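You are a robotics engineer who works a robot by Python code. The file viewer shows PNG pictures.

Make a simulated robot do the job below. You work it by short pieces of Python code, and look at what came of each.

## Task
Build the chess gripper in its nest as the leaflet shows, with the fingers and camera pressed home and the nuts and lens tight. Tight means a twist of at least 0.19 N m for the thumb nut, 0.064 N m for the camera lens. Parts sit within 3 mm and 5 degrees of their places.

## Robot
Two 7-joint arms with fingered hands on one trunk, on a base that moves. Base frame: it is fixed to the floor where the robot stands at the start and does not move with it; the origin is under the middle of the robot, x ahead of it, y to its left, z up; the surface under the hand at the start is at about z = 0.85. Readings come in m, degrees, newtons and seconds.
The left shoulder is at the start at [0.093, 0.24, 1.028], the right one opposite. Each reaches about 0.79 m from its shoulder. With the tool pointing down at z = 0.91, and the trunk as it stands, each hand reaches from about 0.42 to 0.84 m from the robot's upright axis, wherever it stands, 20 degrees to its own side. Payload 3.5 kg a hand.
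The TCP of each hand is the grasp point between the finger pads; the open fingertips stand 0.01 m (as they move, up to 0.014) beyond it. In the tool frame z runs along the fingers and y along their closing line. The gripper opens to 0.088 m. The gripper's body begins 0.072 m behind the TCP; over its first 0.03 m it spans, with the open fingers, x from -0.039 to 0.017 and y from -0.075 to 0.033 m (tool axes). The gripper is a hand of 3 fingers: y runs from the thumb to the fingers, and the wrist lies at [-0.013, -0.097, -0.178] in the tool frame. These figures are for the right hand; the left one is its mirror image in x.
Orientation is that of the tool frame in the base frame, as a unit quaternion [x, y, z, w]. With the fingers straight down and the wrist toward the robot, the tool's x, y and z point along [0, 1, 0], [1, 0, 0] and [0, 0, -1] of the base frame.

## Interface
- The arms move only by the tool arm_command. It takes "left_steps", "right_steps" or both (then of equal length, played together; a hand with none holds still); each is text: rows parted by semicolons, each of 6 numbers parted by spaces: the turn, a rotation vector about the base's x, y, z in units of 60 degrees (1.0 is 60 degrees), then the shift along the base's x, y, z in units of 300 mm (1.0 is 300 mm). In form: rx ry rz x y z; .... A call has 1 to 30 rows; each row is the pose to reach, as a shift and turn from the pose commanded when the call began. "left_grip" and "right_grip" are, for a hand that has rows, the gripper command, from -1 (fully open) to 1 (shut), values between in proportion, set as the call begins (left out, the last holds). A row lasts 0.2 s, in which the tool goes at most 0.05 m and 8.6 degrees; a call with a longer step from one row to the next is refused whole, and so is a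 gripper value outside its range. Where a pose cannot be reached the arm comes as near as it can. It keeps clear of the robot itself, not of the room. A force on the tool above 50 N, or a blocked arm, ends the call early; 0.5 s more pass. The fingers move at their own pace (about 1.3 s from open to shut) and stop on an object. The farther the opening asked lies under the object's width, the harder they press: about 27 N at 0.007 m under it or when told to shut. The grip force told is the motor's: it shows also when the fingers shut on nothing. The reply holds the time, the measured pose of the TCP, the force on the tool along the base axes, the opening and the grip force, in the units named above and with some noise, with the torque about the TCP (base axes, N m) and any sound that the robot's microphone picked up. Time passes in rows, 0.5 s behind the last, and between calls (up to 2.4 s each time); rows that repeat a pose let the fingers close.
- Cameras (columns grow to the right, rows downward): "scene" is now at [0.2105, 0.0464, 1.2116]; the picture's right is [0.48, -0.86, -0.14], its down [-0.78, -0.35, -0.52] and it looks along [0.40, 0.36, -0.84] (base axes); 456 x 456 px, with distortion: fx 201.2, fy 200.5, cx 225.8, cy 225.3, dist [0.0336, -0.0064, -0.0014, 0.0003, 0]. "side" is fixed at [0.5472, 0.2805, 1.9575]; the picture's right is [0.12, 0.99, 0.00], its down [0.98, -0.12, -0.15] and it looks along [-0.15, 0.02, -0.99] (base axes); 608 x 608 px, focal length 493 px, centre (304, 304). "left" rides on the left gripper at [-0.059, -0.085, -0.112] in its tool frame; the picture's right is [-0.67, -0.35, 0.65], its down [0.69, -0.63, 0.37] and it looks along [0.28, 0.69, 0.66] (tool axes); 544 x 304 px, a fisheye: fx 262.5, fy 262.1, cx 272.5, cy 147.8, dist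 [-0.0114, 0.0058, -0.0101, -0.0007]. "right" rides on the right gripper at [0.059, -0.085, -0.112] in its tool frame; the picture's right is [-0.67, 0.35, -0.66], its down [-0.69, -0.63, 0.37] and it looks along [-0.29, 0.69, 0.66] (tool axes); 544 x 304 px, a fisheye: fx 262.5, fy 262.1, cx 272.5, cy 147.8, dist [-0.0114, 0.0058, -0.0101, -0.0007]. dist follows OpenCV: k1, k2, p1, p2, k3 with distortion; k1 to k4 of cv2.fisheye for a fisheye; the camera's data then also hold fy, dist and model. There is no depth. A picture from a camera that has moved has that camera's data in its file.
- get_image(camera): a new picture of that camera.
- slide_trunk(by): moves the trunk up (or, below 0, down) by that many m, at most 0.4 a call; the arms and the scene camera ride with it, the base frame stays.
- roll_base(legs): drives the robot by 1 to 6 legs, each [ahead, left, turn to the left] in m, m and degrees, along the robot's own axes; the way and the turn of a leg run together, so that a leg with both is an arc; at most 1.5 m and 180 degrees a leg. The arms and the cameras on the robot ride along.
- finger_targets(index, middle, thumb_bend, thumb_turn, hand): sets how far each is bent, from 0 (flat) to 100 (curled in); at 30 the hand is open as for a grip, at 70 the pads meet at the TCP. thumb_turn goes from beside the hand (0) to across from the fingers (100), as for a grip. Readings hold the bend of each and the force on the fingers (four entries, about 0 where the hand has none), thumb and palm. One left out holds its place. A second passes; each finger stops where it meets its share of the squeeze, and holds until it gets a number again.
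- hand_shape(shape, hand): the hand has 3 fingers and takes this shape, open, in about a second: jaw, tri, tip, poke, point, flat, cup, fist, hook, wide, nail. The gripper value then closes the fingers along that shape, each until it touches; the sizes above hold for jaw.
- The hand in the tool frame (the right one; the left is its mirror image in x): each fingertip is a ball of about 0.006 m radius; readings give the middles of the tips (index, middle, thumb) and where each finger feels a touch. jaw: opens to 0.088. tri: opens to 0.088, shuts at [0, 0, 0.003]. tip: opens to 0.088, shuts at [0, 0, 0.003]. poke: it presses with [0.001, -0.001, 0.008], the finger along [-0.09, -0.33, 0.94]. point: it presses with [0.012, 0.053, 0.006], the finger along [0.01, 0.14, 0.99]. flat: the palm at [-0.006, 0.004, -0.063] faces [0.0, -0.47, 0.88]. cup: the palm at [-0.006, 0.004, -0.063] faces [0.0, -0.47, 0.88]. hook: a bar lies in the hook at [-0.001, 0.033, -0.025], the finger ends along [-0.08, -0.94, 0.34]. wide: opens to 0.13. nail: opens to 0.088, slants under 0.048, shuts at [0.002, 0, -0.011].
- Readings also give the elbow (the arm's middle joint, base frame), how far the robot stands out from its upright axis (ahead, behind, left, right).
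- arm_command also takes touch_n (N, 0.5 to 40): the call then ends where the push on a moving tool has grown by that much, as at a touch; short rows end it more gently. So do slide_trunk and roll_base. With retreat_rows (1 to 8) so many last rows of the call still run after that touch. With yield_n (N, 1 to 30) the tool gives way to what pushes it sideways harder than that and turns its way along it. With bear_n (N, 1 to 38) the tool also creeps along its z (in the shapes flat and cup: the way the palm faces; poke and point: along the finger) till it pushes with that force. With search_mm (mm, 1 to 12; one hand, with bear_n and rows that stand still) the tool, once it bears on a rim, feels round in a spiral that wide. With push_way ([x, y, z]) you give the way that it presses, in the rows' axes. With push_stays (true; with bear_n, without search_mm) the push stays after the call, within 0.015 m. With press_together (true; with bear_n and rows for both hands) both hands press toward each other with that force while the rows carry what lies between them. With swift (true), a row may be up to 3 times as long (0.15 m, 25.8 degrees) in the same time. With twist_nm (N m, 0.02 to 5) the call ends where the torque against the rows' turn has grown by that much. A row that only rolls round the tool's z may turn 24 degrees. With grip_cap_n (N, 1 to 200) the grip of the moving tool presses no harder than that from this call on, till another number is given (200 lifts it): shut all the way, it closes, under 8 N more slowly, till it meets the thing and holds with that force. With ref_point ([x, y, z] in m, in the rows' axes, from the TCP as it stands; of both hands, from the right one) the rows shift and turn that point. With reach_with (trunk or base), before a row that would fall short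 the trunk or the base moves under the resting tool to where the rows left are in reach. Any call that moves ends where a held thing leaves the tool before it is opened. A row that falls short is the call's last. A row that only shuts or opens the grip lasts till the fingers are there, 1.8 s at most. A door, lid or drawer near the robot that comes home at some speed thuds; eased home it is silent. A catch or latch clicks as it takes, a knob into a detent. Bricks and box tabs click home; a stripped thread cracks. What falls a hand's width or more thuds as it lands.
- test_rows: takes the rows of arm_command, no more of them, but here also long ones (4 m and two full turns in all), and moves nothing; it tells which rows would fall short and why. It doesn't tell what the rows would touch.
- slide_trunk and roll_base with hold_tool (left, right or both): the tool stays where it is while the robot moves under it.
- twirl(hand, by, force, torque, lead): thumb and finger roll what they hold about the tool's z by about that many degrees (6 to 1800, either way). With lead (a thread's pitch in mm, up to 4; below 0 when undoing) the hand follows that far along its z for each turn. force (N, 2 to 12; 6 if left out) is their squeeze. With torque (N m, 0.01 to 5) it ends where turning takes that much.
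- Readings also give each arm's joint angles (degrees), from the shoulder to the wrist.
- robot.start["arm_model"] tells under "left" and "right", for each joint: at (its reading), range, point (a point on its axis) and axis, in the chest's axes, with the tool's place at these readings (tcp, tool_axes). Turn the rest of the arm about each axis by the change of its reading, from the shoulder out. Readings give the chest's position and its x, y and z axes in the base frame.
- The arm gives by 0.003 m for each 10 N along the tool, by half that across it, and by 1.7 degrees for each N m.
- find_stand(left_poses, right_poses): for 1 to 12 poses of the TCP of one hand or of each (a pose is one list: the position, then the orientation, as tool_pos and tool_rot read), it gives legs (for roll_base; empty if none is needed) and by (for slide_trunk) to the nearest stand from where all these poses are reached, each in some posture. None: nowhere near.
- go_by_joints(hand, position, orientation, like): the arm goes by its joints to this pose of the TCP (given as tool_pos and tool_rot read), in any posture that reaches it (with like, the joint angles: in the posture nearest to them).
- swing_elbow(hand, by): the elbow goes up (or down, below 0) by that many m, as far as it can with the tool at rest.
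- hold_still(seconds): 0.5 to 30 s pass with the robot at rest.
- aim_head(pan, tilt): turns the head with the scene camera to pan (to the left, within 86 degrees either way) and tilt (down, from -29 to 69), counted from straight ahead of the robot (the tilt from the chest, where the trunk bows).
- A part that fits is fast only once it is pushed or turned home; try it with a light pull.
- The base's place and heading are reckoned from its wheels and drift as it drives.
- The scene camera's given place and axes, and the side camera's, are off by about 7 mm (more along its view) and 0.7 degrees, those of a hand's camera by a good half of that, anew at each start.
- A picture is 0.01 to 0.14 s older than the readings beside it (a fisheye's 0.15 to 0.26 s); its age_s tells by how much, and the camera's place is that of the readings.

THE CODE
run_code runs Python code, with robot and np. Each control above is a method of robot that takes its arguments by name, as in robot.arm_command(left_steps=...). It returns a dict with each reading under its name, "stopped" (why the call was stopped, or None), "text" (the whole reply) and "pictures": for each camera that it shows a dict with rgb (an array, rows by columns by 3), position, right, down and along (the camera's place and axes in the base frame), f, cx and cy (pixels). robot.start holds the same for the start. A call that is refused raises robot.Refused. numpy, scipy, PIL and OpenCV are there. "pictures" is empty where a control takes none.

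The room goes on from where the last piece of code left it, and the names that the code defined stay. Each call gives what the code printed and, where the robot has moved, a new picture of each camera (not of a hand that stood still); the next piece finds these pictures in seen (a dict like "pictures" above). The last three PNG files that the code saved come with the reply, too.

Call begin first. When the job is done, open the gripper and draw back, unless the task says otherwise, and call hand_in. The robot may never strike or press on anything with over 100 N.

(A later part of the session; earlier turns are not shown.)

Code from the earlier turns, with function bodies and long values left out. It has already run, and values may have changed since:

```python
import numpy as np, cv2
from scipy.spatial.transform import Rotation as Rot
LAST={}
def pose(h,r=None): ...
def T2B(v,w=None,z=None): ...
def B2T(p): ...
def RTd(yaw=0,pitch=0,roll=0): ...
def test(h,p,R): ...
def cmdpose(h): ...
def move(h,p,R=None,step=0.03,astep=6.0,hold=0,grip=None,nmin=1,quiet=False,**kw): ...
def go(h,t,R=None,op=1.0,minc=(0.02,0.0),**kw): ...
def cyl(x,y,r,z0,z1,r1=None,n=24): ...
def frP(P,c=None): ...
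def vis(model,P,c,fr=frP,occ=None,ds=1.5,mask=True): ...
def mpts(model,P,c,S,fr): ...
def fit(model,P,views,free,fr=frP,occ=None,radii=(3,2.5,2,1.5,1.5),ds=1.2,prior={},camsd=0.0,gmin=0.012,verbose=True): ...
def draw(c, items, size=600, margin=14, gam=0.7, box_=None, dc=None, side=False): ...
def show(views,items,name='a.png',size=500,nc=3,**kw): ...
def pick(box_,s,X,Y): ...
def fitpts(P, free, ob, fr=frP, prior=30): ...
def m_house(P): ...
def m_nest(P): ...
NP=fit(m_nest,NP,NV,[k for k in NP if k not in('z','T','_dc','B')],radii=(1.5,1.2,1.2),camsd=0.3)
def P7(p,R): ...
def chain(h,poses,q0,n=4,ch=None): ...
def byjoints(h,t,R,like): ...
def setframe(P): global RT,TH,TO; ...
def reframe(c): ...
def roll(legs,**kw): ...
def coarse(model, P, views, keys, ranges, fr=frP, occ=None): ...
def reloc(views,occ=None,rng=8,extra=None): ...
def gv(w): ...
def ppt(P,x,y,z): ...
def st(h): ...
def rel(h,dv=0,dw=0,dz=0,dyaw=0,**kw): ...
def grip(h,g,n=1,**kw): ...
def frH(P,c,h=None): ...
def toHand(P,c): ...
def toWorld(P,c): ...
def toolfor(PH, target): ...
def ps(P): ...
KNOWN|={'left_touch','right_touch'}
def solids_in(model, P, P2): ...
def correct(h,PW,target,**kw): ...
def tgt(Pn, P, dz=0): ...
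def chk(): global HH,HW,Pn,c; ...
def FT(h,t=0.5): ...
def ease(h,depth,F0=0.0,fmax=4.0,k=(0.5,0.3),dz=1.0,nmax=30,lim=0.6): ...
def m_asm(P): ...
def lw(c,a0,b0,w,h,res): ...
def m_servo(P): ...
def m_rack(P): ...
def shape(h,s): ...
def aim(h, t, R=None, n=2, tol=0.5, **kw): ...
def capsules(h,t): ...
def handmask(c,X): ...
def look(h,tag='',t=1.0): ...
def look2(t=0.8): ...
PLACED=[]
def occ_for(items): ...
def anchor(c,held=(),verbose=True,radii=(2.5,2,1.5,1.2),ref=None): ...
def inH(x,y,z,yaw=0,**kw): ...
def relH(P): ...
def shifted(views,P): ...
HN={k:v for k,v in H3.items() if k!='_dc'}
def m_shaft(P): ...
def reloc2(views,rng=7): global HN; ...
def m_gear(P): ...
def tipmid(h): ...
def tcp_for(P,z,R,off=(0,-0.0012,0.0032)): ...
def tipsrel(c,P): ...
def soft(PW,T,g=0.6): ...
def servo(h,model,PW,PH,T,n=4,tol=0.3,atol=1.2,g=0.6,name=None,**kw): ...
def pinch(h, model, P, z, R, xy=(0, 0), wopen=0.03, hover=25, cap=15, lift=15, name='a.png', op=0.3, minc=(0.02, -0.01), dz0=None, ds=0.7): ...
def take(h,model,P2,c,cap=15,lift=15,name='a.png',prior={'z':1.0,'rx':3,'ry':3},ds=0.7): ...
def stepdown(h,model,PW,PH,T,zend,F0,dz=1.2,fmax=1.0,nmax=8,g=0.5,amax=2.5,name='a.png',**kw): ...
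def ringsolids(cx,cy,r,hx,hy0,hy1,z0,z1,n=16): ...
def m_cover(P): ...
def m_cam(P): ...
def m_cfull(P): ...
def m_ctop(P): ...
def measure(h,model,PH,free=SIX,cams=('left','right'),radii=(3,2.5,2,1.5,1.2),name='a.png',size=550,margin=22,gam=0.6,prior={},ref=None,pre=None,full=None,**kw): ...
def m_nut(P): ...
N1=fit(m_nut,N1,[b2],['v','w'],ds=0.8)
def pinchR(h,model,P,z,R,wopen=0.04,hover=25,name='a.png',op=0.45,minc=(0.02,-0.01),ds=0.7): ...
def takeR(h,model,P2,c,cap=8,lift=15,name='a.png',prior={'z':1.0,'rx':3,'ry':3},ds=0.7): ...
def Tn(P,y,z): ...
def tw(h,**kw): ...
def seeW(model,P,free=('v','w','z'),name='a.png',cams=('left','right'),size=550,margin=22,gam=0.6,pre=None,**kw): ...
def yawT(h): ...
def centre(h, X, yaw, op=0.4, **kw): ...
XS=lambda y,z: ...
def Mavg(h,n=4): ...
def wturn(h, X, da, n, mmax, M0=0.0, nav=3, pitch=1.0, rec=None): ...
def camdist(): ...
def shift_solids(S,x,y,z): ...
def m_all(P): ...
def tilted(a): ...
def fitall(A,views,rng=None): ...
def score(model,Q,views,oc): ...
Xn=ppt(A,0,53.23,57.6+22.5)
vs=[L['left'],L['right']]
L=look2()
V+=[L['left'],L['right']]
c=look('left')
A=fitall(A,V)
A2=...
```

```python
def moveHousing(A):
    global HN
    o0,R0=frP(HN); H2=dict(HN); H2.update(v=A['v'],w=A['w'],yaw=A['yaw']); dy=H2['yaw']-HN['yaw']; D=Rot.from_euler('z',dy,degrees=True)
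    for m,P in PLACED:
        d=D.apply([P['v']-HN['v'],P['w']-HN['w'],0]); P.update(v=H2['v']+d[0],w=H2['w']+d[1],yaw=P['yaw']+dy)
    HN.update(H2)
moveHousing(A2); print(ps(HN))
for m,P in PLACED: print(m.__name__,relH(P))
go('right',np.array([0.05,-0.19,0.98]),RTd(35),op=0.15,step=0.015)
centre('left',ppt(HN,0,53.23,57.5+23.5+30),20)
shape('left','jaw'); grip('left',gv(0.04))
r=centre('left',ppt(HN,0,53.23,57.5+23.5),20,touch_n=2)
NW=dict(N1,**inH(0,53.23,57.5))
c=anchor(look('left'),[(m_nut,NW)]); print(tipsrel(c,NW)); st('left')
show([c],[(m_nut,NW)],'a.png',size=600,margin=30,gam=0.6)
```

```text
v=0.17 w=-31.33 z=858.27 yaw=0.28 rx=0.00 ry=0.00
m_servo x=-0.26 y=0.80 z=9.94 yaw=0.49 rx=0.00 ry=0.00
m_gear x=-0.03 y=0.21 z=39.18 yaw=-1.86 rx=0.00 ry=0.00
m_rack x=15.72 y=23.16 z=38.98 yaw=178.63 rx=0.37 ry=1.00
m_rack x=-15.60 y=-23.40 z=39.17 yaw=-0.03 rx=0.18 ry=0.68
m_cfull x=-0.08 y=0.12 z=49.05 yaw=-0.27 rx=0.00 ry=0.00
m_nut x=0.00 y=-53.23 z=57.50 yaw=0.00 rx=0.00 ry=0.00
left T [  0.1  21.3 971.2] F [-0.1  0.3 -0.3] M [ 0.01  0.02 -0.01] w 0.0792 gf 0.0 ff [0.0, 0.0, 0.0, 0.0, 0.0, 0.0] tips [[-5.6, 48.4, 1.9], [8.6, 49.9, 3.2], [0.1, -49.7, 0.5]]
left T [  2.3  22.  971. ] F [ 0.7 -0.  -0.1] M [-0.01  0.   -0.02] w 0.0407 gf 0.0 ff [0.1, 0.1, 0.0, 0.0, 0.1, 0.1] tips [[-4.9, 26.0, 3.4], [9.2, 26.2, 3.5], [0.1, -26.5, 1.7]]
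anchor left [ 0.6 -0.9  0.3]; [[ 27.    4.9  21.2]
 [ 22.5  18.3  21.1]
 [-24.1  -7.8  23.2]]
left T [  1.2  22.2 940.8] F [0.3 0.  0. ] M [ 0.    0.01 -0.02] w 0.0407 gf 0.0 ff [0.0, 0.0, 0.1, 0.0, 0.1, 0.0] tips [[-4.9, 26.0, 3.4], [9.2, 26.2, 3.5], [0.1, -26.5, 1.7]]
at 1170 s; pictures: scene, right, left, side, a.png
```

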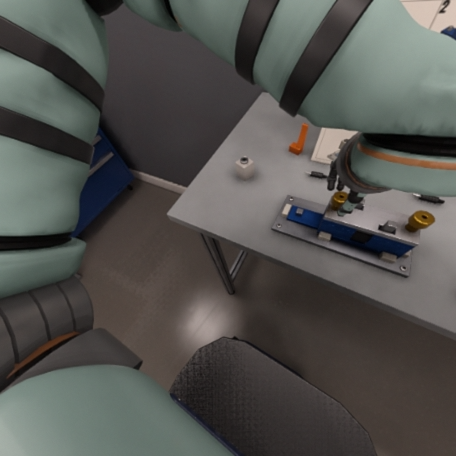

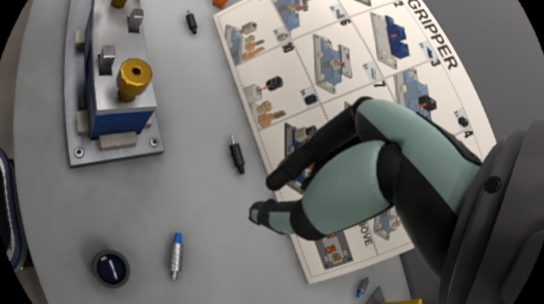

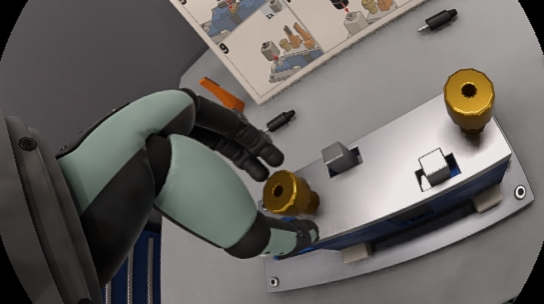

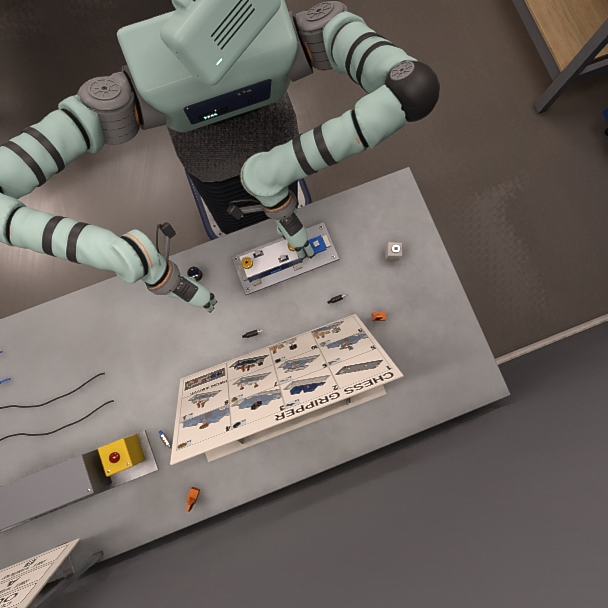

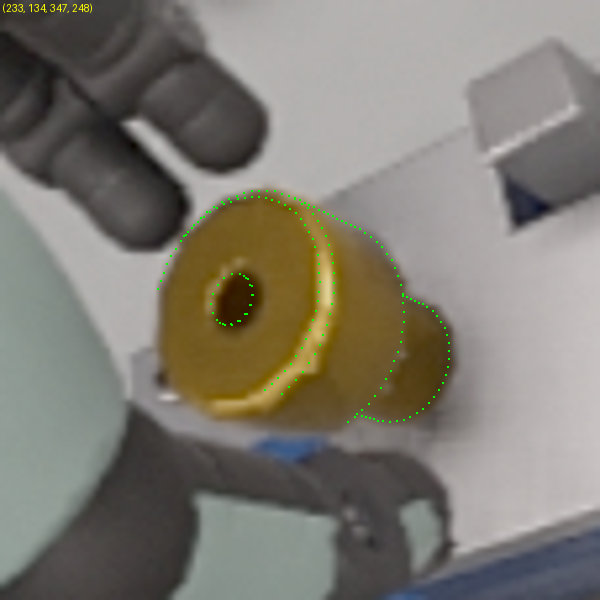

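```python
def relieve(h,n=4,tol=0.9,k=0.35,F0=np.zeros(3),z=True):
    for i in range(n):
        F,M=FT(h); F=F-F0
        if not z: F[2]=0
        if np.abs(F).max()<tol: break
        d=np.clip(np.where(np.abs(F)>0.5,F,0)*k,-1,1); rel(h,*d,step=0.002)
    return F
def wturn(h,X,da,n,mmax,M0=0.0,nav=3,pitch=1.0,flim=1.6,F0=np.zeros(3)):
    out=[]
    for i in range(n):
        p,R=cmdpose(h); D=Rot.from_euler('z',-da,degrees=True); o=T2B(X); o[2]=p[2]
        move(h,o+D.apply(p-o)-[0,0,pitch*da/360e3],D*R,quiet=True,astep=3)
        F,M=FT(h)
        if np.abs(F-F0).max()>flim: relieve(h,n=2,tol=flim,F0=F0)
        F,M=Mavg(h,nav); d=B2T(pose(h)[0])-X; Mz=M[2]+d[0]*(F[1]-F0[1])-d[1]*(F[0]-F0[0])-M0
        t=np.array(LAST[h+'_fingertips'])*1000
        print('yaw %.1f Mz %.3f'%(yawT(h),Mz),'Mxy',M[:2].round(2),'F',F.round(1),'ff',LAST[h+'_finger forces'],'tips',t[:,:2].round(1).tolist()); out.append(Mz)
        if abs(Mz)>=mmax or np.abs(F-F0).max()>3.5: break
    return out
rel('left',dv=-0.3,dw=-1.9,dz=1.3)
F0,M0=Mavg('left',8); print(F0,M0)
c=anchor(look('left'),[(m_nut,NW)]); print(tipsrel(c,NW))
grip('left',gv(0.03)); grip('left',1.0,grip_cap_n=7); relieve('left')
grip('left',1.0,grip_cap_n=15); relieve('left'); print(Mavg('left',4))
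X=ppt(HN,0,53.23,80)
o=wturn('left',X,3,12,0.15)
```

```text
[-0.0314 -0.0268  0.0638] [-0.0042  0.0088  0.0013]
anchor left [ 0.2 -0.4 -0.3]; [[ 26.9   3.   22.5]
 [ 22.4  16.3  22.4]
 [-24.3  -9.8  24.5]]
left T [  1.1  19.8 941.5] F [-0.3 -0.  -0.2] M [-0.03  0.02 -0.01] w 0.0285 gf 0.1 ff [0.0, 0.1, 0.0, 0.1, 0.0, 0.0] tips [[-4.5, 21.1, 4.6], [8.9, 21.1, 2.8], [0.3, -21.9, 3.0]]
left T [  1.   20.  941.5] F [ 0.3  0.4 -0. ] M [ 0.    0.01 -0.01] w 0.0165 gf 5.5 ff [5.1, 0.8, 0.0, 0.0, 5.6, 0.1] tips [[-5.5, 14.8, 4.3], [9.6, 12.9, 3.2], [0.5, -16.5, 2.5]]
left T [  0.8  20.3 941.4] F [-1.   1.3  0.3] M [-0.   -0.04  0.04] w 0.0145 gf 14.8 ff [11.9, 3.9, 0.0, 0.0, 16.0, 0.1] tips [[-6.2, 14.0, 3.9], [9.6, 12.9, 3.2], [0.2, -16.3, 3.5]]
(array([1.1808, 0.5631, 0.9575]), array([-0.0044, -0.0273, -0.03  ]))
yaw 17.0 Mz 0.034 Mxy [ 0.03 -0.02] F [ 0.8 -1.1  0.5] ff [12.6, 2.7, 0.0, 0.0, 14.4, 0.0] tips [[-6.0, 13.9], [9.6, 12.9], [-1.3, -16.1]]
yaw 14.0 Mz 0.103 Mxy [ 0. -0.] F [ 0.1 -1.1 -0.1] ff [12.4, 3.2, 0.0, 0.0, 14.3, 0.0] tips [[-5.2, 13.9], [9.0, 12.1], [-0.8, -16.4]]
yaw 11.0 Mz 0.190 Mxy [ 0.01 -0.01] F [-0.5 -0.8  0.2] ff [11.9, 4.5, 0.0, 0.0, 14.7, 0.0] tips [[-5.9, 14.2], [9.0, 12.1], [-1.2, -15.5]]
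at 1197 s; pictures: scene, left, side
```

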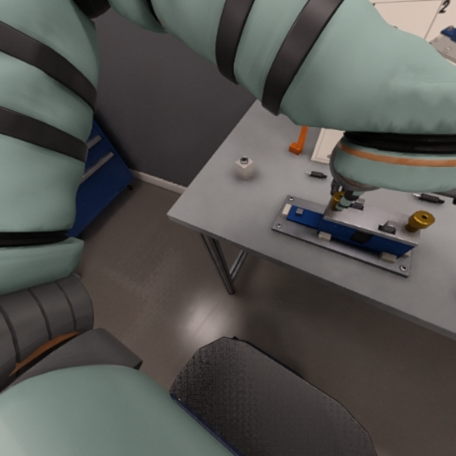

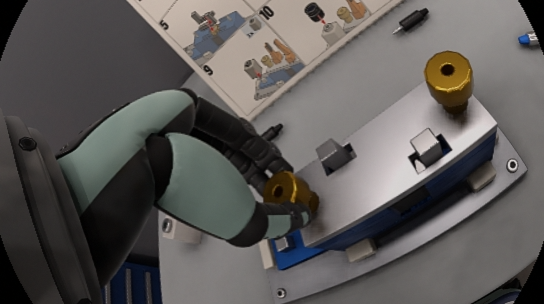

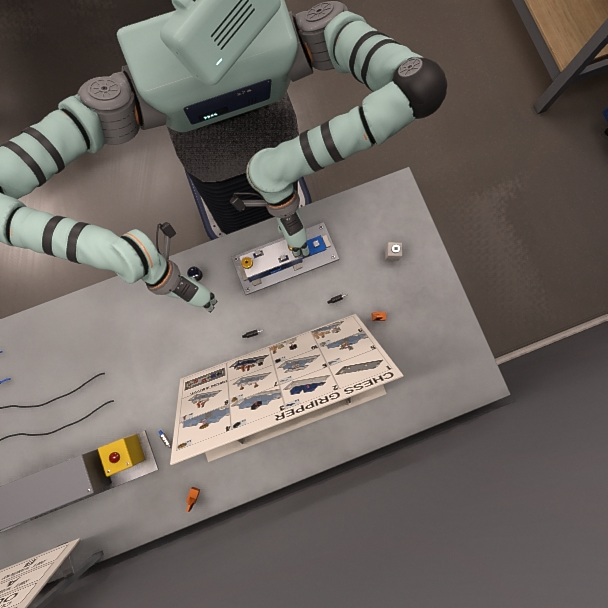

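```python
o=wturn('left',X,1.5,12,0.25,nav=4); print(Mavg('left',6))
```

```text
yaw 9.5 Mz 0.180 Mxy [ 0.   -0.06] F [ 1.3 -1.5  1. ] ff [11.8, 7.1, 0.0, 0.1, 15.2, 0.1] tips [[-5.9, 14.2], [9.1, 13.1], [-0.1, -15.0]]
yaw 8.0 Mz 0.136 Mxy [ 0.03 -0.  ] F [ 1.  0. -0.] ff [12.6, 8.7, 0.0, 0.0, 15.4, 0.0] tips [[-6.7, 13.0], [9.9, 12.9], [-0.1, -15.0]]
yaw 6.5 Mz 0.151 Mxy [ 0.   -0.02] F [-0.5 -0.5  0. ] ff [11.6, 8.2, 0.0, 0.0, 16.1, 0.1] tips [[-6.7, 13.0], [8.4, 13.4], [-1.0, -16.1]]
yaw 5.0 Mz 0.148 Mxy [ 0.   -0.01] F [0.7 1.  0.1] ff [12.9, 10.5, 0.0, 0.0, 15.3, 0.0] tips [[-6.7, 13.0], [8.4, 13.4], [-2.2, -14.7]]
yaw 3.5 Mz 0.139 Mxy [ 0.02 -0.01] F [1.4 0.7 0. ] ff [12.1, 10.4, 0.0, 0.0, 15.4, 0.1] tips [[-4.6, 13.4], [8.4, 13.4], [-1.5, -15.0]]
yaw 2.0 Mz 0.059 Mxy [ 0.01 -0.  ] F [-1.5 -1.4 -0.1] ff [7.9, 5.8, 0.0, 0.1, 15.6, 0.0] tips [[-4.5, 11.0], [9.0, 13.1], [0.9, -15.7]]
yaw 0.5 Mz 0.037 Mxy [-0.02 -0.  ] F [ 0.6  0.7 -0.1] ff [6.6, 5.1, 0.0, 0.2, 10.8, 0.0] tips [[-5.3, 11.7], [8.4, 13.8], [0.2, -15.7]]
yaw -1.0 Mz 0.035 Mxy [-0.01 -0.  ] F [0.5 1.6 0.4] ff [6.2, 5.0, 0.0, 0.0, 10.4, 0.0] tips [[-5.3, 11.7], [8.4, 13.8], [-1.3, -16.0]]
yaw -2.5 Mz 0.011 Mxy [-0.   -0.03] F [ 0.5  0.5 -0.5] ff [6.1, 5.0, 0.1, 0.0, 10.5, 0.0] tips [[-5.3, 11.7], [8.4, 13.8], [-1.9, -15.5]]
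yaw -4.0 Mz 0.048 Mxy [-0.02 -0.02] F [-0.4  0.1  0.1] ff [7.1, 6.2, 0.0, 0.0, 14.4, 0.0] tips [[-4.2, 10.7], [10.0, 14.2], [0.1, -14.8]]
yaw -5.5 Mz 0.073 Mxy [-0.03 -0.03] F [0.7 0.4 0.2] ff [8.2, 7.4, 0.0, 0.0, 15.0, 0.0] tips [[-4.2, 10.7], [10.0, 14.2], [0.9, -15.3]]
yaw -7.0 Mz 0.096 Mxy [ 0.01 -0.02] F [ 0.7 -0.1 -0.1] ff [7.9, 7.0, 0.0, 0.0, 14.6, 0.1] tips [[-4.2, 10.7], [10.0, 13.2], [0.3, -14.4]]
(array([ 0.7587, -0.0938,  0.11  ]), array([-0.0095, -0.0371,  0.1233]))
at 1243 s; pictures: scene, left, side
```

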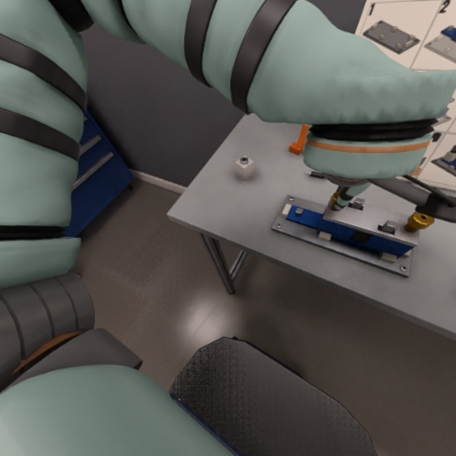

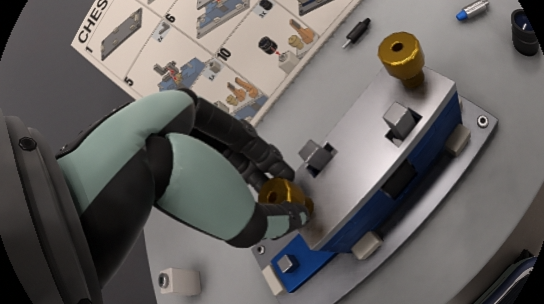

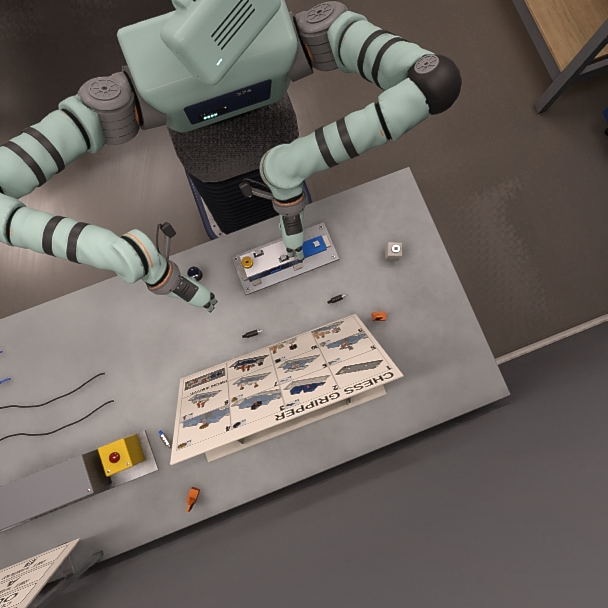

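```python
print(LAST['left_touch']); st('left')
go('right',np.array([0.062,-0.10,0.97]),RTd(35),op=0.15,step=0.012)
L=look2(); vs=[anchor(L[k],[(m_nut,NW)]) for k in('left','right')]
print(tipsrel(vs[0],NW)); 
o,R=frP(NW); print([(R.inv().apply(vs[0]['tp']+vs[0]['tR'].apply(t)-o)*1000).round(1) for t in LAST['left_touch'] if t is not None])
show(vs,[(m_nut,NW)],'a.png',size=650,margin=30,gam=0.6)
```

```text
[[-0.0039, 0.0074, 0.0043], [0.0097, 0.0106, 0.003], [0.0007, -0.0117, 0.0018]]
left T [  0.1  17.2 943.1] F [ 0.4 -0.5  0. ] M [-0.   -0.04  0.1 ] w 0.0148 gf 14.6 ff [7.9, 7.6, 0.1, 0.0, 15.6, 0.1] tips [[-4.9, 11.3, 3.4], [10.0, 13.2, 3.1], [0.3, -14.4, 1.3]]
anchor left [-0.1  0.3  1.1]; anchor right [ 0.2 -0.6 -0.4]; [[ 10.9 -11.3  22.5]
 [ 14.6   3.3  22.8]
 [-14.   -3.   24.7]]
[array([  7.9, -10.8,  22.1]), array([12.3,  2.9, 22.7]), array([-11.5,  -2.6,  23.8])]
at 1246 s; pictures: scene, right, side, a.png
```

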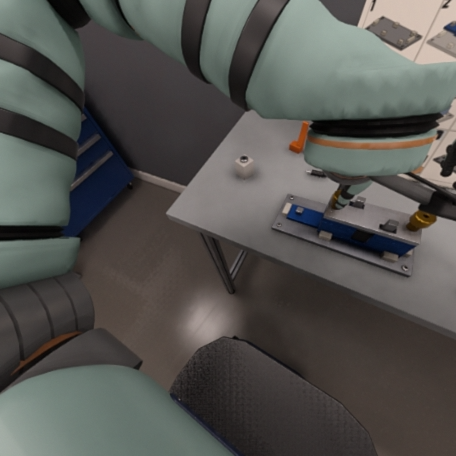

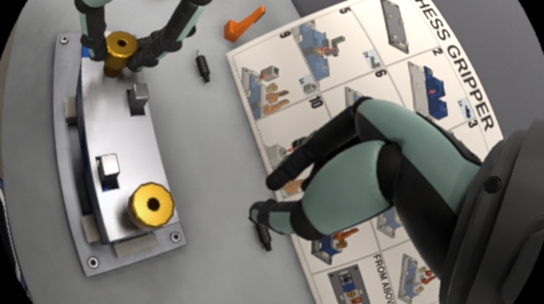

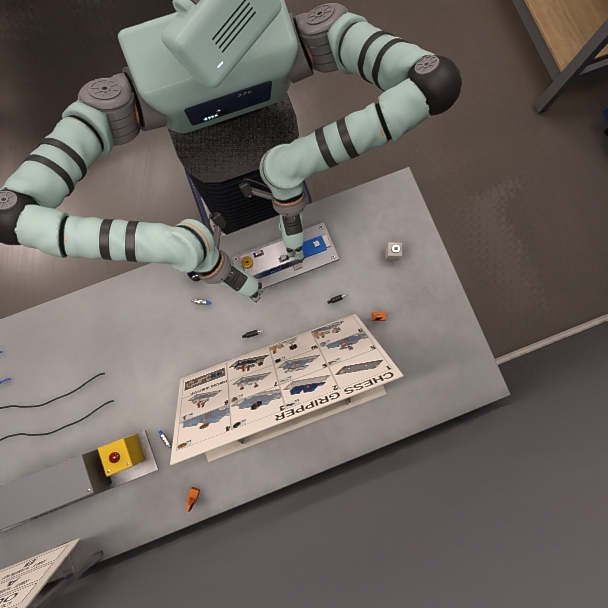

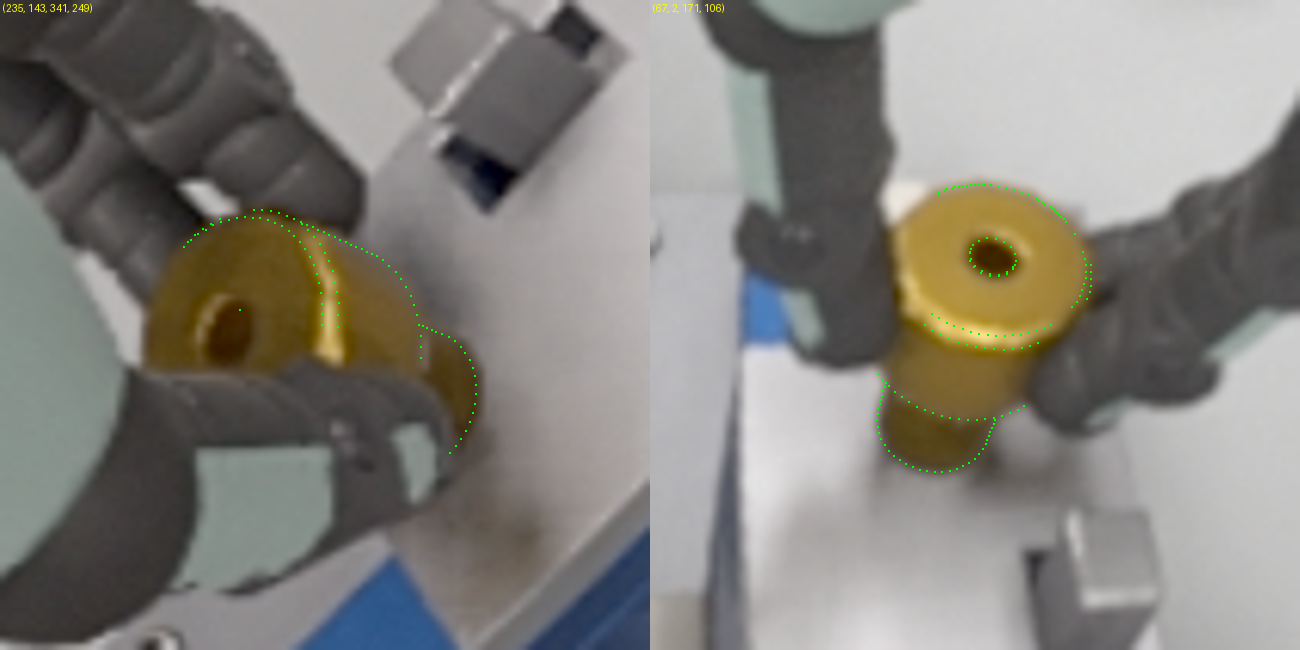

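```python
grip('left',gv(0.04),grip_cap_n=15)
go('right',np.array([0.05,-0.19,0.98]),RTd(35),op=0.15,step=0.015)
centre('left',ppt(HN,0,53.23,57.5+23.5),20); rel('left',dv=-0.3,dw=-1.5,dz=0.5)
for i in range(3):
    c=anchor(look('left'),[(m_nut,NW)]); t=tipsrel(c,NW); m=(t[0]+t[1])/4+t[2]/2; print(t.tolist(),m)
    e=np.array([0,0,23.0])-m
    if np.abs(e).max()<0.6: break
    rel('left',*(0.7*e))
grip('left',gv(0.03)); grip('left',1.0,grip_cap_n=8); relieve('left',tol=1.2)
grip('left',1.0,grip_cap_n=24); relieve('left',tol=1.5); print(Mavg('left',4))
o=wturn('left',X,2.5,8,0.245,flim=2.5,nav=3)
```

```text
left T [ -0.1  17.7 943.7] F [0.1 0.2 0.2] M [ 0.02 -0.   -0.05] w 0.0392 gf 0.0 ff [0.1, 0.1, 0.0, 0.1, 0.0, 0.0] tips [[-5.0, 26.1, 2.8], [9.6, 25.8, 3.2], [0.2, -27.3, 3.4]]
anchor left [-0.1  0.2  0.3]; [[27.2, 2.7, 22.9], [22.1, 16.3, 22.5], [-24.9, -10.2, 22.5]] [-0.125 -0.35  22.6  ]
left T [  0.3  20.5 942.2] F [ 0.2  0.1 -0.3] M [-0.   -0.01 -0.01] w 0.0312 gf 0.0 ff [0.0, 0.0, 0.0, 0.0, 0.1, 0.1] tips [[-5.2, 20.5, 2.8], [10.7, 20.3, 3.1], [0.0, -22.2, 1.8]]
left T [  0.7  20.6 942.2] F [0.2 0.3 0.5] M [-0.01 -0.02  0.01] w 0.0161 gf 8.2 ff [4.8, 2.4, 0.0, 0.0, 7.7, 0.0] tips [[-6.2, 14.0, 4.0], [10.2, 13.8, 3.3], [0.3, -15.2, 1.6]]
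left T [  1.5  20.4 942.9] F [-0.1 -0.1  0.4] M [ 0.01 -0.04 -0.04] w 0.0132 gf 24.0 ff [17.5, 10.0, 0.0, 0.1, 22.6, 0.1] tips [[-0.7, 13.2, 3.6], [9.1, 11.7, 3.3], [1.1, -15.8, 3.1]]
(array([ 0.2925, -0.2088, -0.06  ]), array([ 0.0169, -0.0146, -0.015 ]))
yaw 17.5 Mz -0.052 Mxy [ 0.02 -0.05] F [-2.3 -1.2  0.1] ff [15.8, 11.5, 0.1, 0.1, 23.2, 0.0] tips [[-8.3, 12.1], [10.3, 12.5], [0.1, -14.4]]
yaw 15.0 Mz -0.074 Mxy [ 0.02 -0.05] F [-0.2 -2.4  0.6] ff [20.3, 16.7, 0.1, 0.1, 23.5, 0.0] tips [[-9.2, 10.8], [9.0, 12.6], [-1.9, -15.0]]
yaw 12.5 Mz 0.069 Mxy [ 0.04 -0.04] F [-0.2  2.5 -0.1] ff [12.4, 14.5, 0.0, 0.1, 21.6, 0.1] tips [[-11.2, 10.7], [8.7, 11.7], [-2.4, -15.7]]
yaw 10.0 Mz 0.062 Mxy [ 0.05 -0.04] F [ 1.3 -0.3  1.2] ff [17.0, 11.9, 0.0, 0.0, 23.1, 0.0] tips [[-0.1, 14.0], [11.1, 12.0], [-0.8, -14.2]]
yaw 7.5 Mz 0.233 Mxy [ 0.07 -0.1 ] F [ 1.3 -1.1  0.5] ff [12.6, 16.1, 0.1, 0.1, 21.9, 0.0] tips [[-10.6, 9.9], [9.8, 12.6], [1.5, -14.4]]
yaw 5.0 Mz -0.025 Mxy [-0.   -0.03] F [ 3.4 -6.  -0.1] ff [14.2, 11.1, 0.0, 0.0, 21.6, 0.0] tips [[-5.0, 11.7], [8.8, 13.4], [1.1, -14.4]]
at 1280 s; pictures: scene, right, left, side
```

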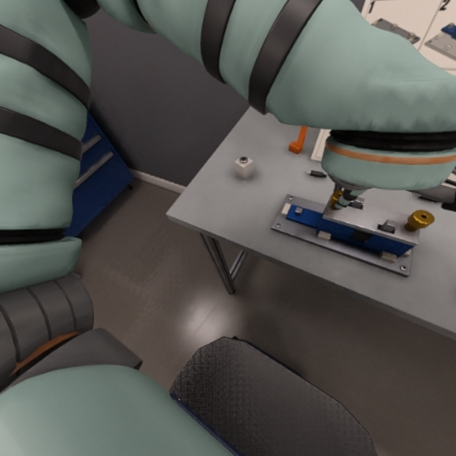

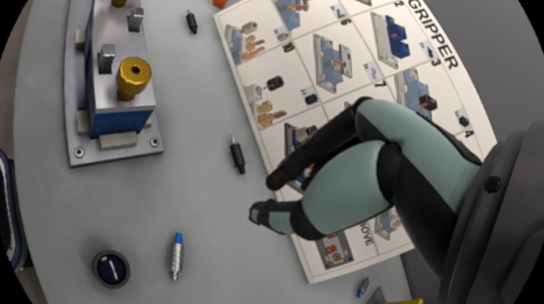

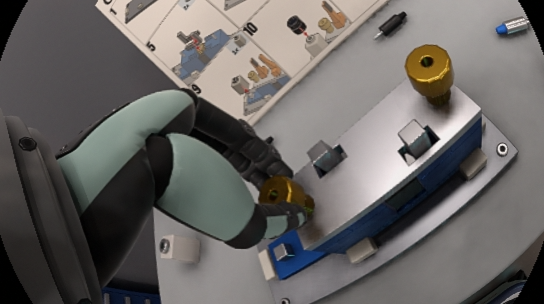

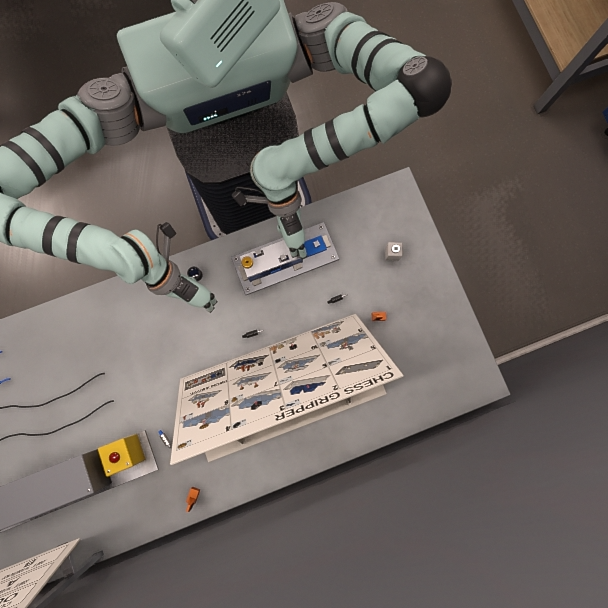

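```python
grip('left',gv(0.04),grip_cap_n=8)
rel('left',dz=35,step=0.008)
go('left',np.array([0.07,0.19,0.98]),RTd(-25),op=0.4,step=0.02)
grip('right',gv(0.038))
print(test('right',T2B(ppt(HN,0,53.23,84)),RTd(25))[:100])
go('right',ppt(HN,0,53.23,57.5+24+38),RTd(25),op=0.4,step=0.02)
L=look2(); V=[L['left'],L['right']]; A=fitall(A2,V)
r=centre('right',ppt(HN,0,53.23,57.5+23.5),25,touch_n=2)
for i in range(3):
    c=anchor(look('right'),[(m_nut,NW)]); t=tipsrel(c,NW); m=(t[0]+t[2])/2; print(t.tolist(),m)
    e=np.array([0,0,23.3])-m
    if np.abs(e).max()<0.6: break
    rel('right',*(0.7*e))
show([c],[(m_nut,NW)],'a.png',size=600,margin=30,gam=0.6); print(camdist())
```

```text
left T [  0.1  18.2 943.1] F [ 0.4  0.2 -0. ] M [-0.05 -0.02 -0.02] w 0.0391 gf 0.0 ff [0.0, 0.0, 0.0, 0.0, 0.1, 0.1] tips [[-4.4, 26.0, 3.1], [10.4, 26.2, 3.8], [-0.4, -27.1, 1.9]]
right T [  49.4 -189.3  978.6] F [ 0.4 -0.  -0.1] M [ 0.03  0.   -0.03] w 0.0365 gf 0.1 ff [0.0, 0.0, 0.1, 0.0, 0.0, 0.1] tips [[0.7, 25.3, 4.0], [-7.5, -3.0, -38.2], [0.5, -25.9, 2.7]]
every row is in reach
right fingertips at the last pose, as now bent (base frame): [[0.287, 0.307, 0
housing v=-0.23 w=-31.99 z=858.74 yaw=-0.02 rx=-0.24 ry=-0.31
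anchor right [ 0.1 -0.3  0.6]; [[23.5, 12.2, 20.4], [1.4, -7.3, 62.6], [-22.9, -9.6, 21.8]] [ 0.3  1.3 21.1]
anchor right [ 0.2 -1.   0.8]; [[23.4, 11.1, 21.9], [1.3, -8.3, 64.1], [-23.0, -10.6, 23.3]] [ 0.2   0.25 22.6 ]
anchor right [ 0.1 -0.5  0.4]; [[23.7, 11.5, 22.4], [1.6, -7.9, 64.6], [-22.7, -10.2, 23.8]] [ 0.5   0.65 23.1 ]
0.15675440816355748
at 1300 s; pictures: scene, right, left, side, a.png
```

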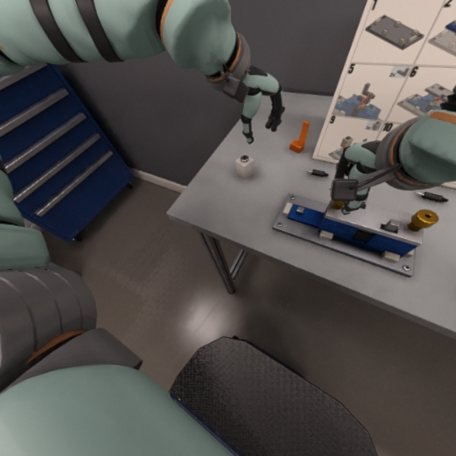

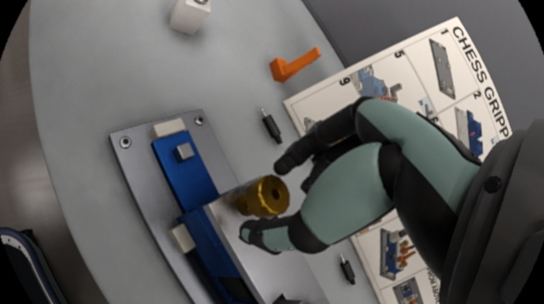

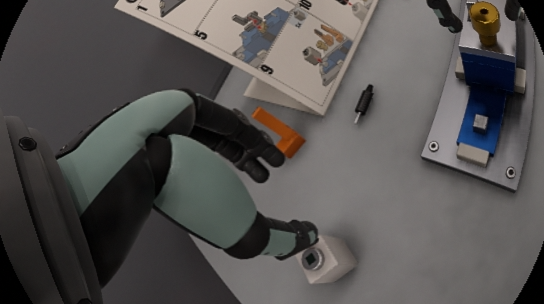

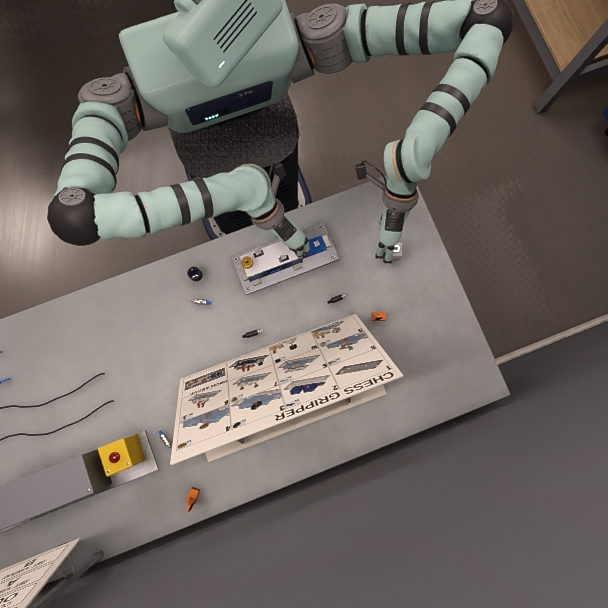

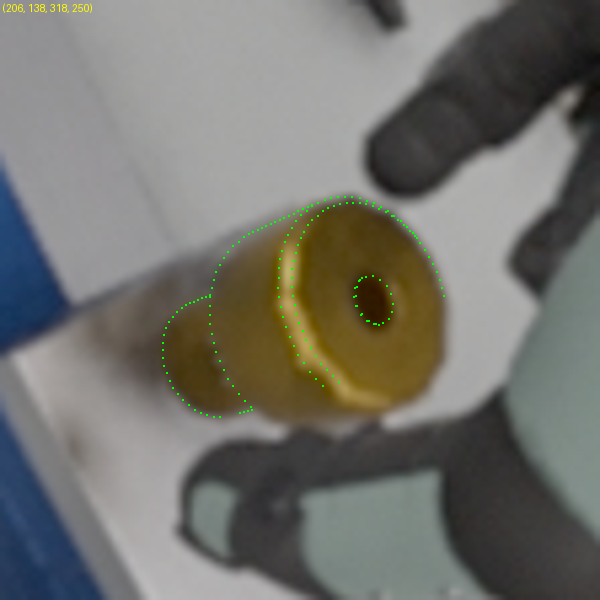

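```python
def m_nut12(P): return [cyl(0,0,P['R'],P['h1'],P['H']-P['c'],n=12),cyl(0,0,P['R'],P['H']-P['c'],P['H'],P['R']-P['c'],n=12),cyl(0,0,P['r'],0,P['h1']),cyl(0,0,P['rh'],P['H'],P['H']+0.25,n=16)]
N2pre=[look('right',t=0.3)]
F0,M0=Mavg('right',6); print(F0,M0)
grip('right',gv(0.029)); grip('right',1.0,grip_cap_n=8); relieve('right',tol=1.5,n=2)
grip('right',1.0,grip_cap_n=15); print(Mavg('right',3))
o=wturn('right',X,3,14,0.245,flim=2.6,nav=3)
```

```text
Traceback (most recent call last):
  File "code143", line 2, in <module>
    N2pre=[look('right',t=0.3)]
           ~~~~^^^^^^^^^^^^^^^
  File "code19", line 4, in rawshot
    if t: settle(t)
          ~~~~~~^^^
  File "code19", line 2, in settle
    def settle(t=1.0): return upd(robot.hold_still(seconds=t))
                                  ~~~~~~~~~~~~~~~~^^^^^^^^^^^
Refused: 0.3 is not a number from 0.5 to 30
at 1300 s; pictures: none, as the robot has not moved
```

```python
N2pre=[look('right',t=0.5)]
F0,M0=Mavg('right',6); print(F0,M0)
grip('right',gv(0.029)); grip('right',1.0,grip_cap_n=8); relieve('right',tol=1.5,n=2)
grip('right',1.0,grip_cap_n=15); print(Mavg('right',3))
o=wturn('right',X,3,14,0.245,flim=2.6,nav=3)
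```

```text
[-0.0155 -0.1216 -0.0667] [-0.0117  0.0013  0.0017]
right T [ -0.2  21.7 942.9] F [ 0.2 -0.1  0.2] M [ 0.02 -0.03  0.01] w 0.0307 gf 0.1 ff [0.1, 0.0, 0.0, 0.1, 0.0, 0.0] tips [[-0.7, 20.9, 2.7], [-7.4, -3.1, -39.0], [0.2, -21.1, 2.1]]
right T [ -0.3  21.7 942.8] F [-0.8 -0.8 -0.3] M [ 0.01 -0.04 -0.01] w 0.0222 gf 8.4 ff [5.4, 0.1, 0.1, 0.1, 6.1, 0.0] tips [[-0.5, 15.4, 3.1], [-7.0, -3.0, -46.9], [1.0, -15.7, 1.5]]
right T [ -0.4  21.8 942.7] F [-0.4 -0.2 -0.2] M [ 0.    0.   -0.02] w 0.0205 gf 14.7 ff [13.1, 0.0, 0.0, 0.0, 13.7, 0.1] tips [[0.1, 15.0, 3.5], [-6.5, -2.4, -49.6], [-0.3, -15.3, 1.7]]
(array([-0.6   , -0.0327, -0.0133]), array([ 0.0105,  0.0008, -0.0567]))
yaw 22.0 Mz -0.033 Mxy [0.02 0.01] F [-2.2  1.4  0.2] ff [12.2, 0.0, 0.0, 0.0, 14.0, 0.1] tips [[0.1, 15.0], [-6.5, -2.4], [-0.3, -15.3]]
yaw 19.0 Mz -0.016 Mxy [-0.  0.] F [-1.   0.1 -0. ] ff [12.3, 0.1, 0.1, 0.0, 12.8, 0.0] tips [[0.1, 15.0], [-6.5, -2.4], [-0.8, -14.7]]
yaw 16.0 Mz 0.070 Mxy [0.02 0.01] F [-1.1 -0.   0.1] ff [12.5, 0.0, 0.0, 0.0, 13.5, 0.0] tips [[0.1, 15.0], [-6.5, -2.4], [-0.8, -14.7]]
yaw 13.0 Mz 0.063 Mxy [-0.  0.] F [-0.4 -1.5 -0.2] ff [12.0, 0.0, 0.0, 0.0, 12.4, 0.0] tips [[1.1, 15.4], [-6.5, -2.4], [-0.8, -14.7]]
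yaw 10.0 Mz 0.133 Mxy [ 0.02 -0.01] F [ 0.2 -1.  -0. ] ff [13.0, 0.0, 0.0, 0.0, 13.3, 0.1] tips [[1.1, 15.4], [-6.5, -2.4], [1.2, -14.7]]
yaw 7.0 Mz 0.177 Mxy [ 0.02 -0.03] F [-0.6 -1.   0.5] ff [13.2, 0.0, 0.1, 0.0, 14.0, 0.0] tips [[1.1, 15.4], [-6.5, -2.4], [1.2, -14.7]]
yaw 4.0 Mz 0.200 Mxy [-0.   -0.01] F [-0.5 -0.4  0.1] ff [13.9, 0.1, 0.0, 0.1, 14.5, 0.0] tips [[1.1, 15.4], [-6.5, -2.4], [0.0, -14.8]]
yaw 1.0 Mz 0.199 Mxy [ 0.01 -0.  ] F [-0.6 -1.   0.7] ff [14.1, 0.1, 0.0, 0.0, 14.7, 0.0] tips [[1.1, 15.4], [-6.5, -2.4], [0.0, -14.8]]
yaw -2.0 Mz 0.227 Mxy [ 0.03 -0.05] F [2.6 0.3 1. ] ff [16.7, 0.0, 0.1, 0.0, 14.1, 0.0] tips [[1.1, 15.4], [-6.5, -2.4], [0.0, -14.8]]
yaw -5.0 Mz -0.000 Mxy [-0.02 -0.02] F [3.7 6.9 0.3] ff [9.1, 0.0, 0.1, 0.1, 10.5, 0.0] tips [[1.9, 9.0], [-6.5, -2.4], [10.1, -2.5]]
at 1340 s; pictures: scene, right, side
```

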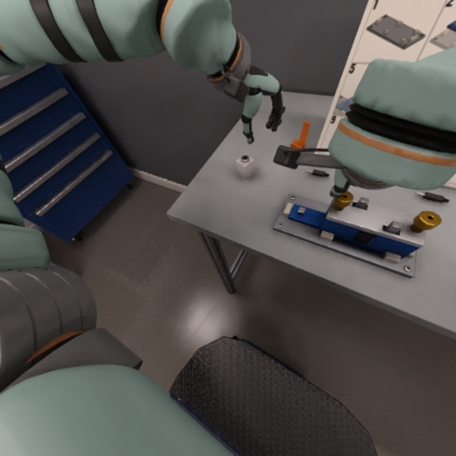

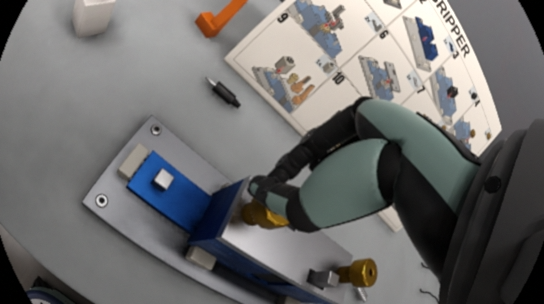

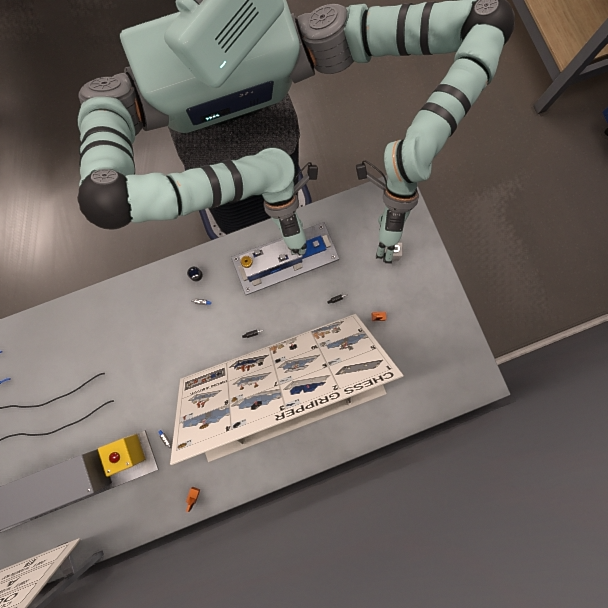

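```python
for i in range(6):
    F,M=FT('right'); print(F.round(1),(B2T(pose('right')[0])*1000).round(1))
    if np.linalg.norm(F[:2])<0.8: break
    d=F[:2]/np.linalg.norm(F[:2])*3; rel('right',dv=d[0],dw=d[1],step=0.002)
st('right')
rel('right',dw=3,dz=30,step=0.006)
shape('right','tip'); grip('right',gv(0.038),grip_cap_n=8)
L=look2(); V=[L['left'],L['right']]; A=fitall(A2,V,rng=[-6,-4,-2,0]); show(V,[(m_all,A)],'a.png',size=700,margin=10,gam=0.6)
```

```text
[3.4 7.  0.2] [  2.4  27.6 943.5]
right T [0.005  0.03   0.9429] err mm [ 1.8  3.6 -1.5] ang 0.2 F [ 3.3  6.9 -0.2] w 0.0128 stop: None
[3.3 7.6 0. ] [  4.9  30.  942.9]
[1.6 5.5 1.8] [  4.9  30.6 945.1]
[1.1 1.2 0.2] [  5.8  32.4 942.6]
   | stopped in row 2 (right hand): the held thing left the tool; the commanded pose is now the measured one
right T [0.0062 0.0336 0.9422] err mm [-1.1 -0.6 -2.2] ang 0.2 F [0.2 0.4 0.7] w 0.0 stop: stopped in row 2 (right hand): the held thing left the tool; the commanded pose is now the measured one
[ 0.2  0.6 -0. ] [  6.2  33.6 942.3]
right T [  6.2  33.6 942.3] F [ 0.2  0.6 -0. ] M [ 0.01 -0.   -0.03] w 0.0 gf 15.5 ff [0.0, 0.1, 0.0, 0.1, 0.0, 0.0] tips [[1.3, 4.4, 2.8], [-7.0, -1.8, -48.9], [7.5, 0.9, 0.7]]
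right T [  5.6  35.4 972.3] F [-0.3  0.1 -0.1] M [ 0.01 -0.   -0.04] w 0.0832 gf 0.1 ff [0.1, 0.0, 0.1, 0.0, 0.0, 0.1] tips [[-0.5, 49.7, 2.6], [-8.6, -2.7, -40.2], [-0.4, -49.4, 1.1]]
right T [  5.6  35.4 972.2] F [ 0.2 -0.2  0.1] M [-0.   -0.01 -0.01] w 0.0377 gf 0.1 ff [0.1, 0.0, 0.0, 0.0, 0.0, 0.0] tips [[-0.8, 25.0, 2.7], [-8.4, -2.6, -38.5], [0.3, -25.3, 3.4]]
housing v=-0.22 w=-33.80 z=857.91 yaw=0.05 rx=-0.39 ry=-0.30
at 1352 s; pictures: scene, right, side, a.png
```

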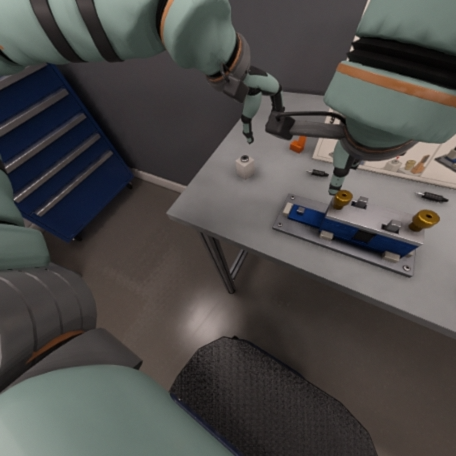

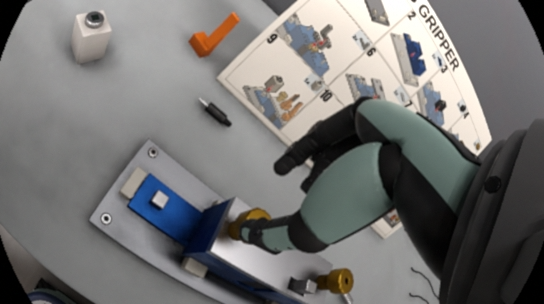

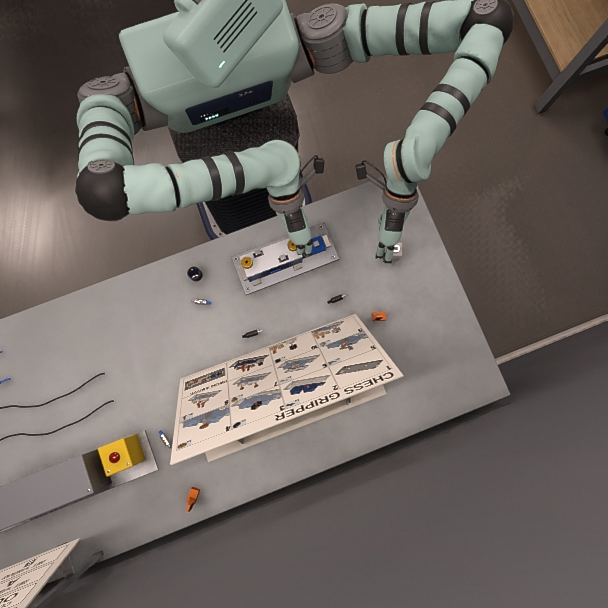

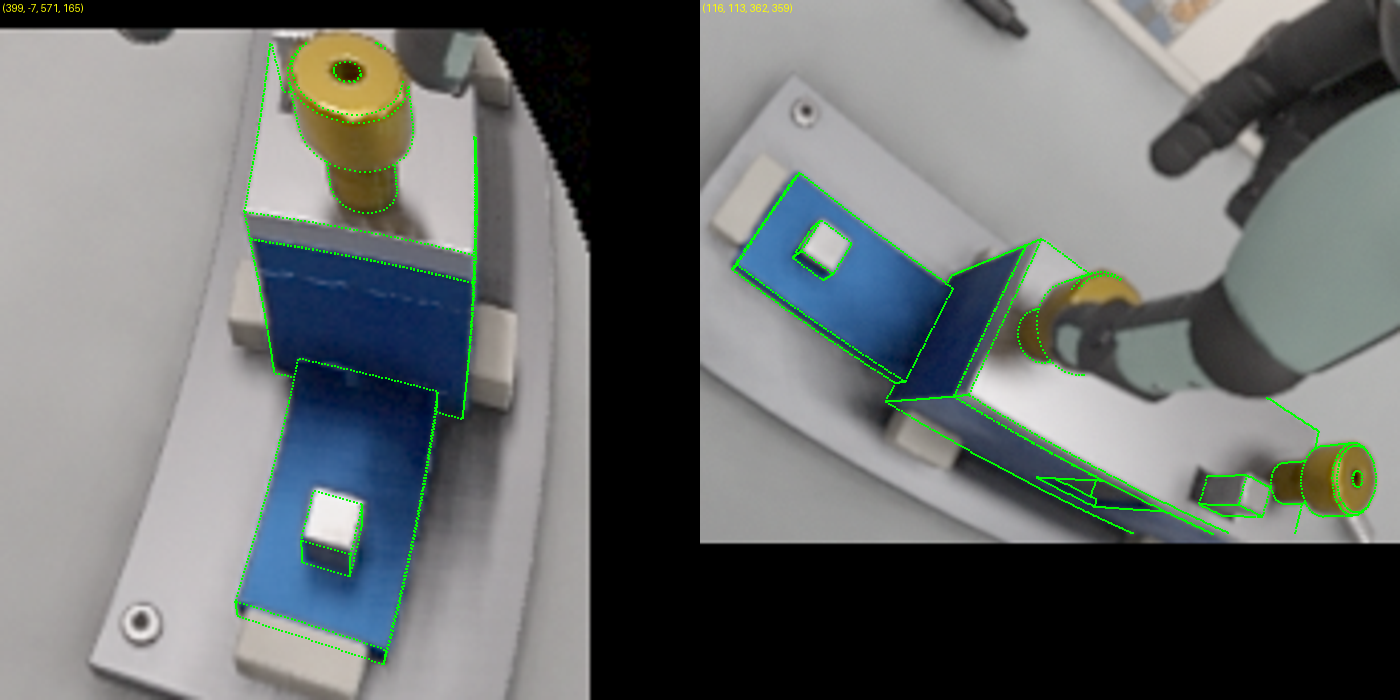

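```python
go('left',np.array([0.06,0.15,0.97]),RTd(-33),op=0.4,step=0.015)
go('right',np.array([0.05,-0.06,0.98]),RTd(25),op=0.4,step=0.015)
L=look2(); V=[L['left'],L['right']]
A2=fit(m_all,dict(A2,v=A['v'],w=A['w'],yaw=A['yaw']),V,['v','w','z','yaw'],occ=occ_for([(m_nest,NP)]),radii=(3,2,1.5,1.2),ds=1.5,camsd=0.4)
Nn=fit(m_nest,dict(NP),V,['v','w','yaw'],occ=occ_for([(m_all,A2)]),radii=(3,2,1.5,1.2),camsd=0.4)
show(V,[(m_all,A2),(m_nest,Nn,frP,occ_for([(m_all,A2)]))],'a.png',size=750,margin=25,gam=0.6)
print(LAST['robot x, y, heading'])
```

```text
fit n 1924 med px 0.31 inl 0.76 v=-0.83(0.28) w=-32.64(0.29) z=858.71(0.30) yaw=0.08(0.03)
 cam shifts [[-0.2, 0.4, 0.4], [0.2, -0.4, -0.4]]
fit n 1507 med px 0.21 inl 0.76 v=-0.05(0.28) w=-1.13(0.29) yaw=0.13(0.03)
 cam shifts [[0.1, 0.4, 0.9], [-0.1, -0.4, -0.1]]
[-0.182, 0.1609, 13.1]
at 1356 s; pictures: scene, right, left, side, a.png
```

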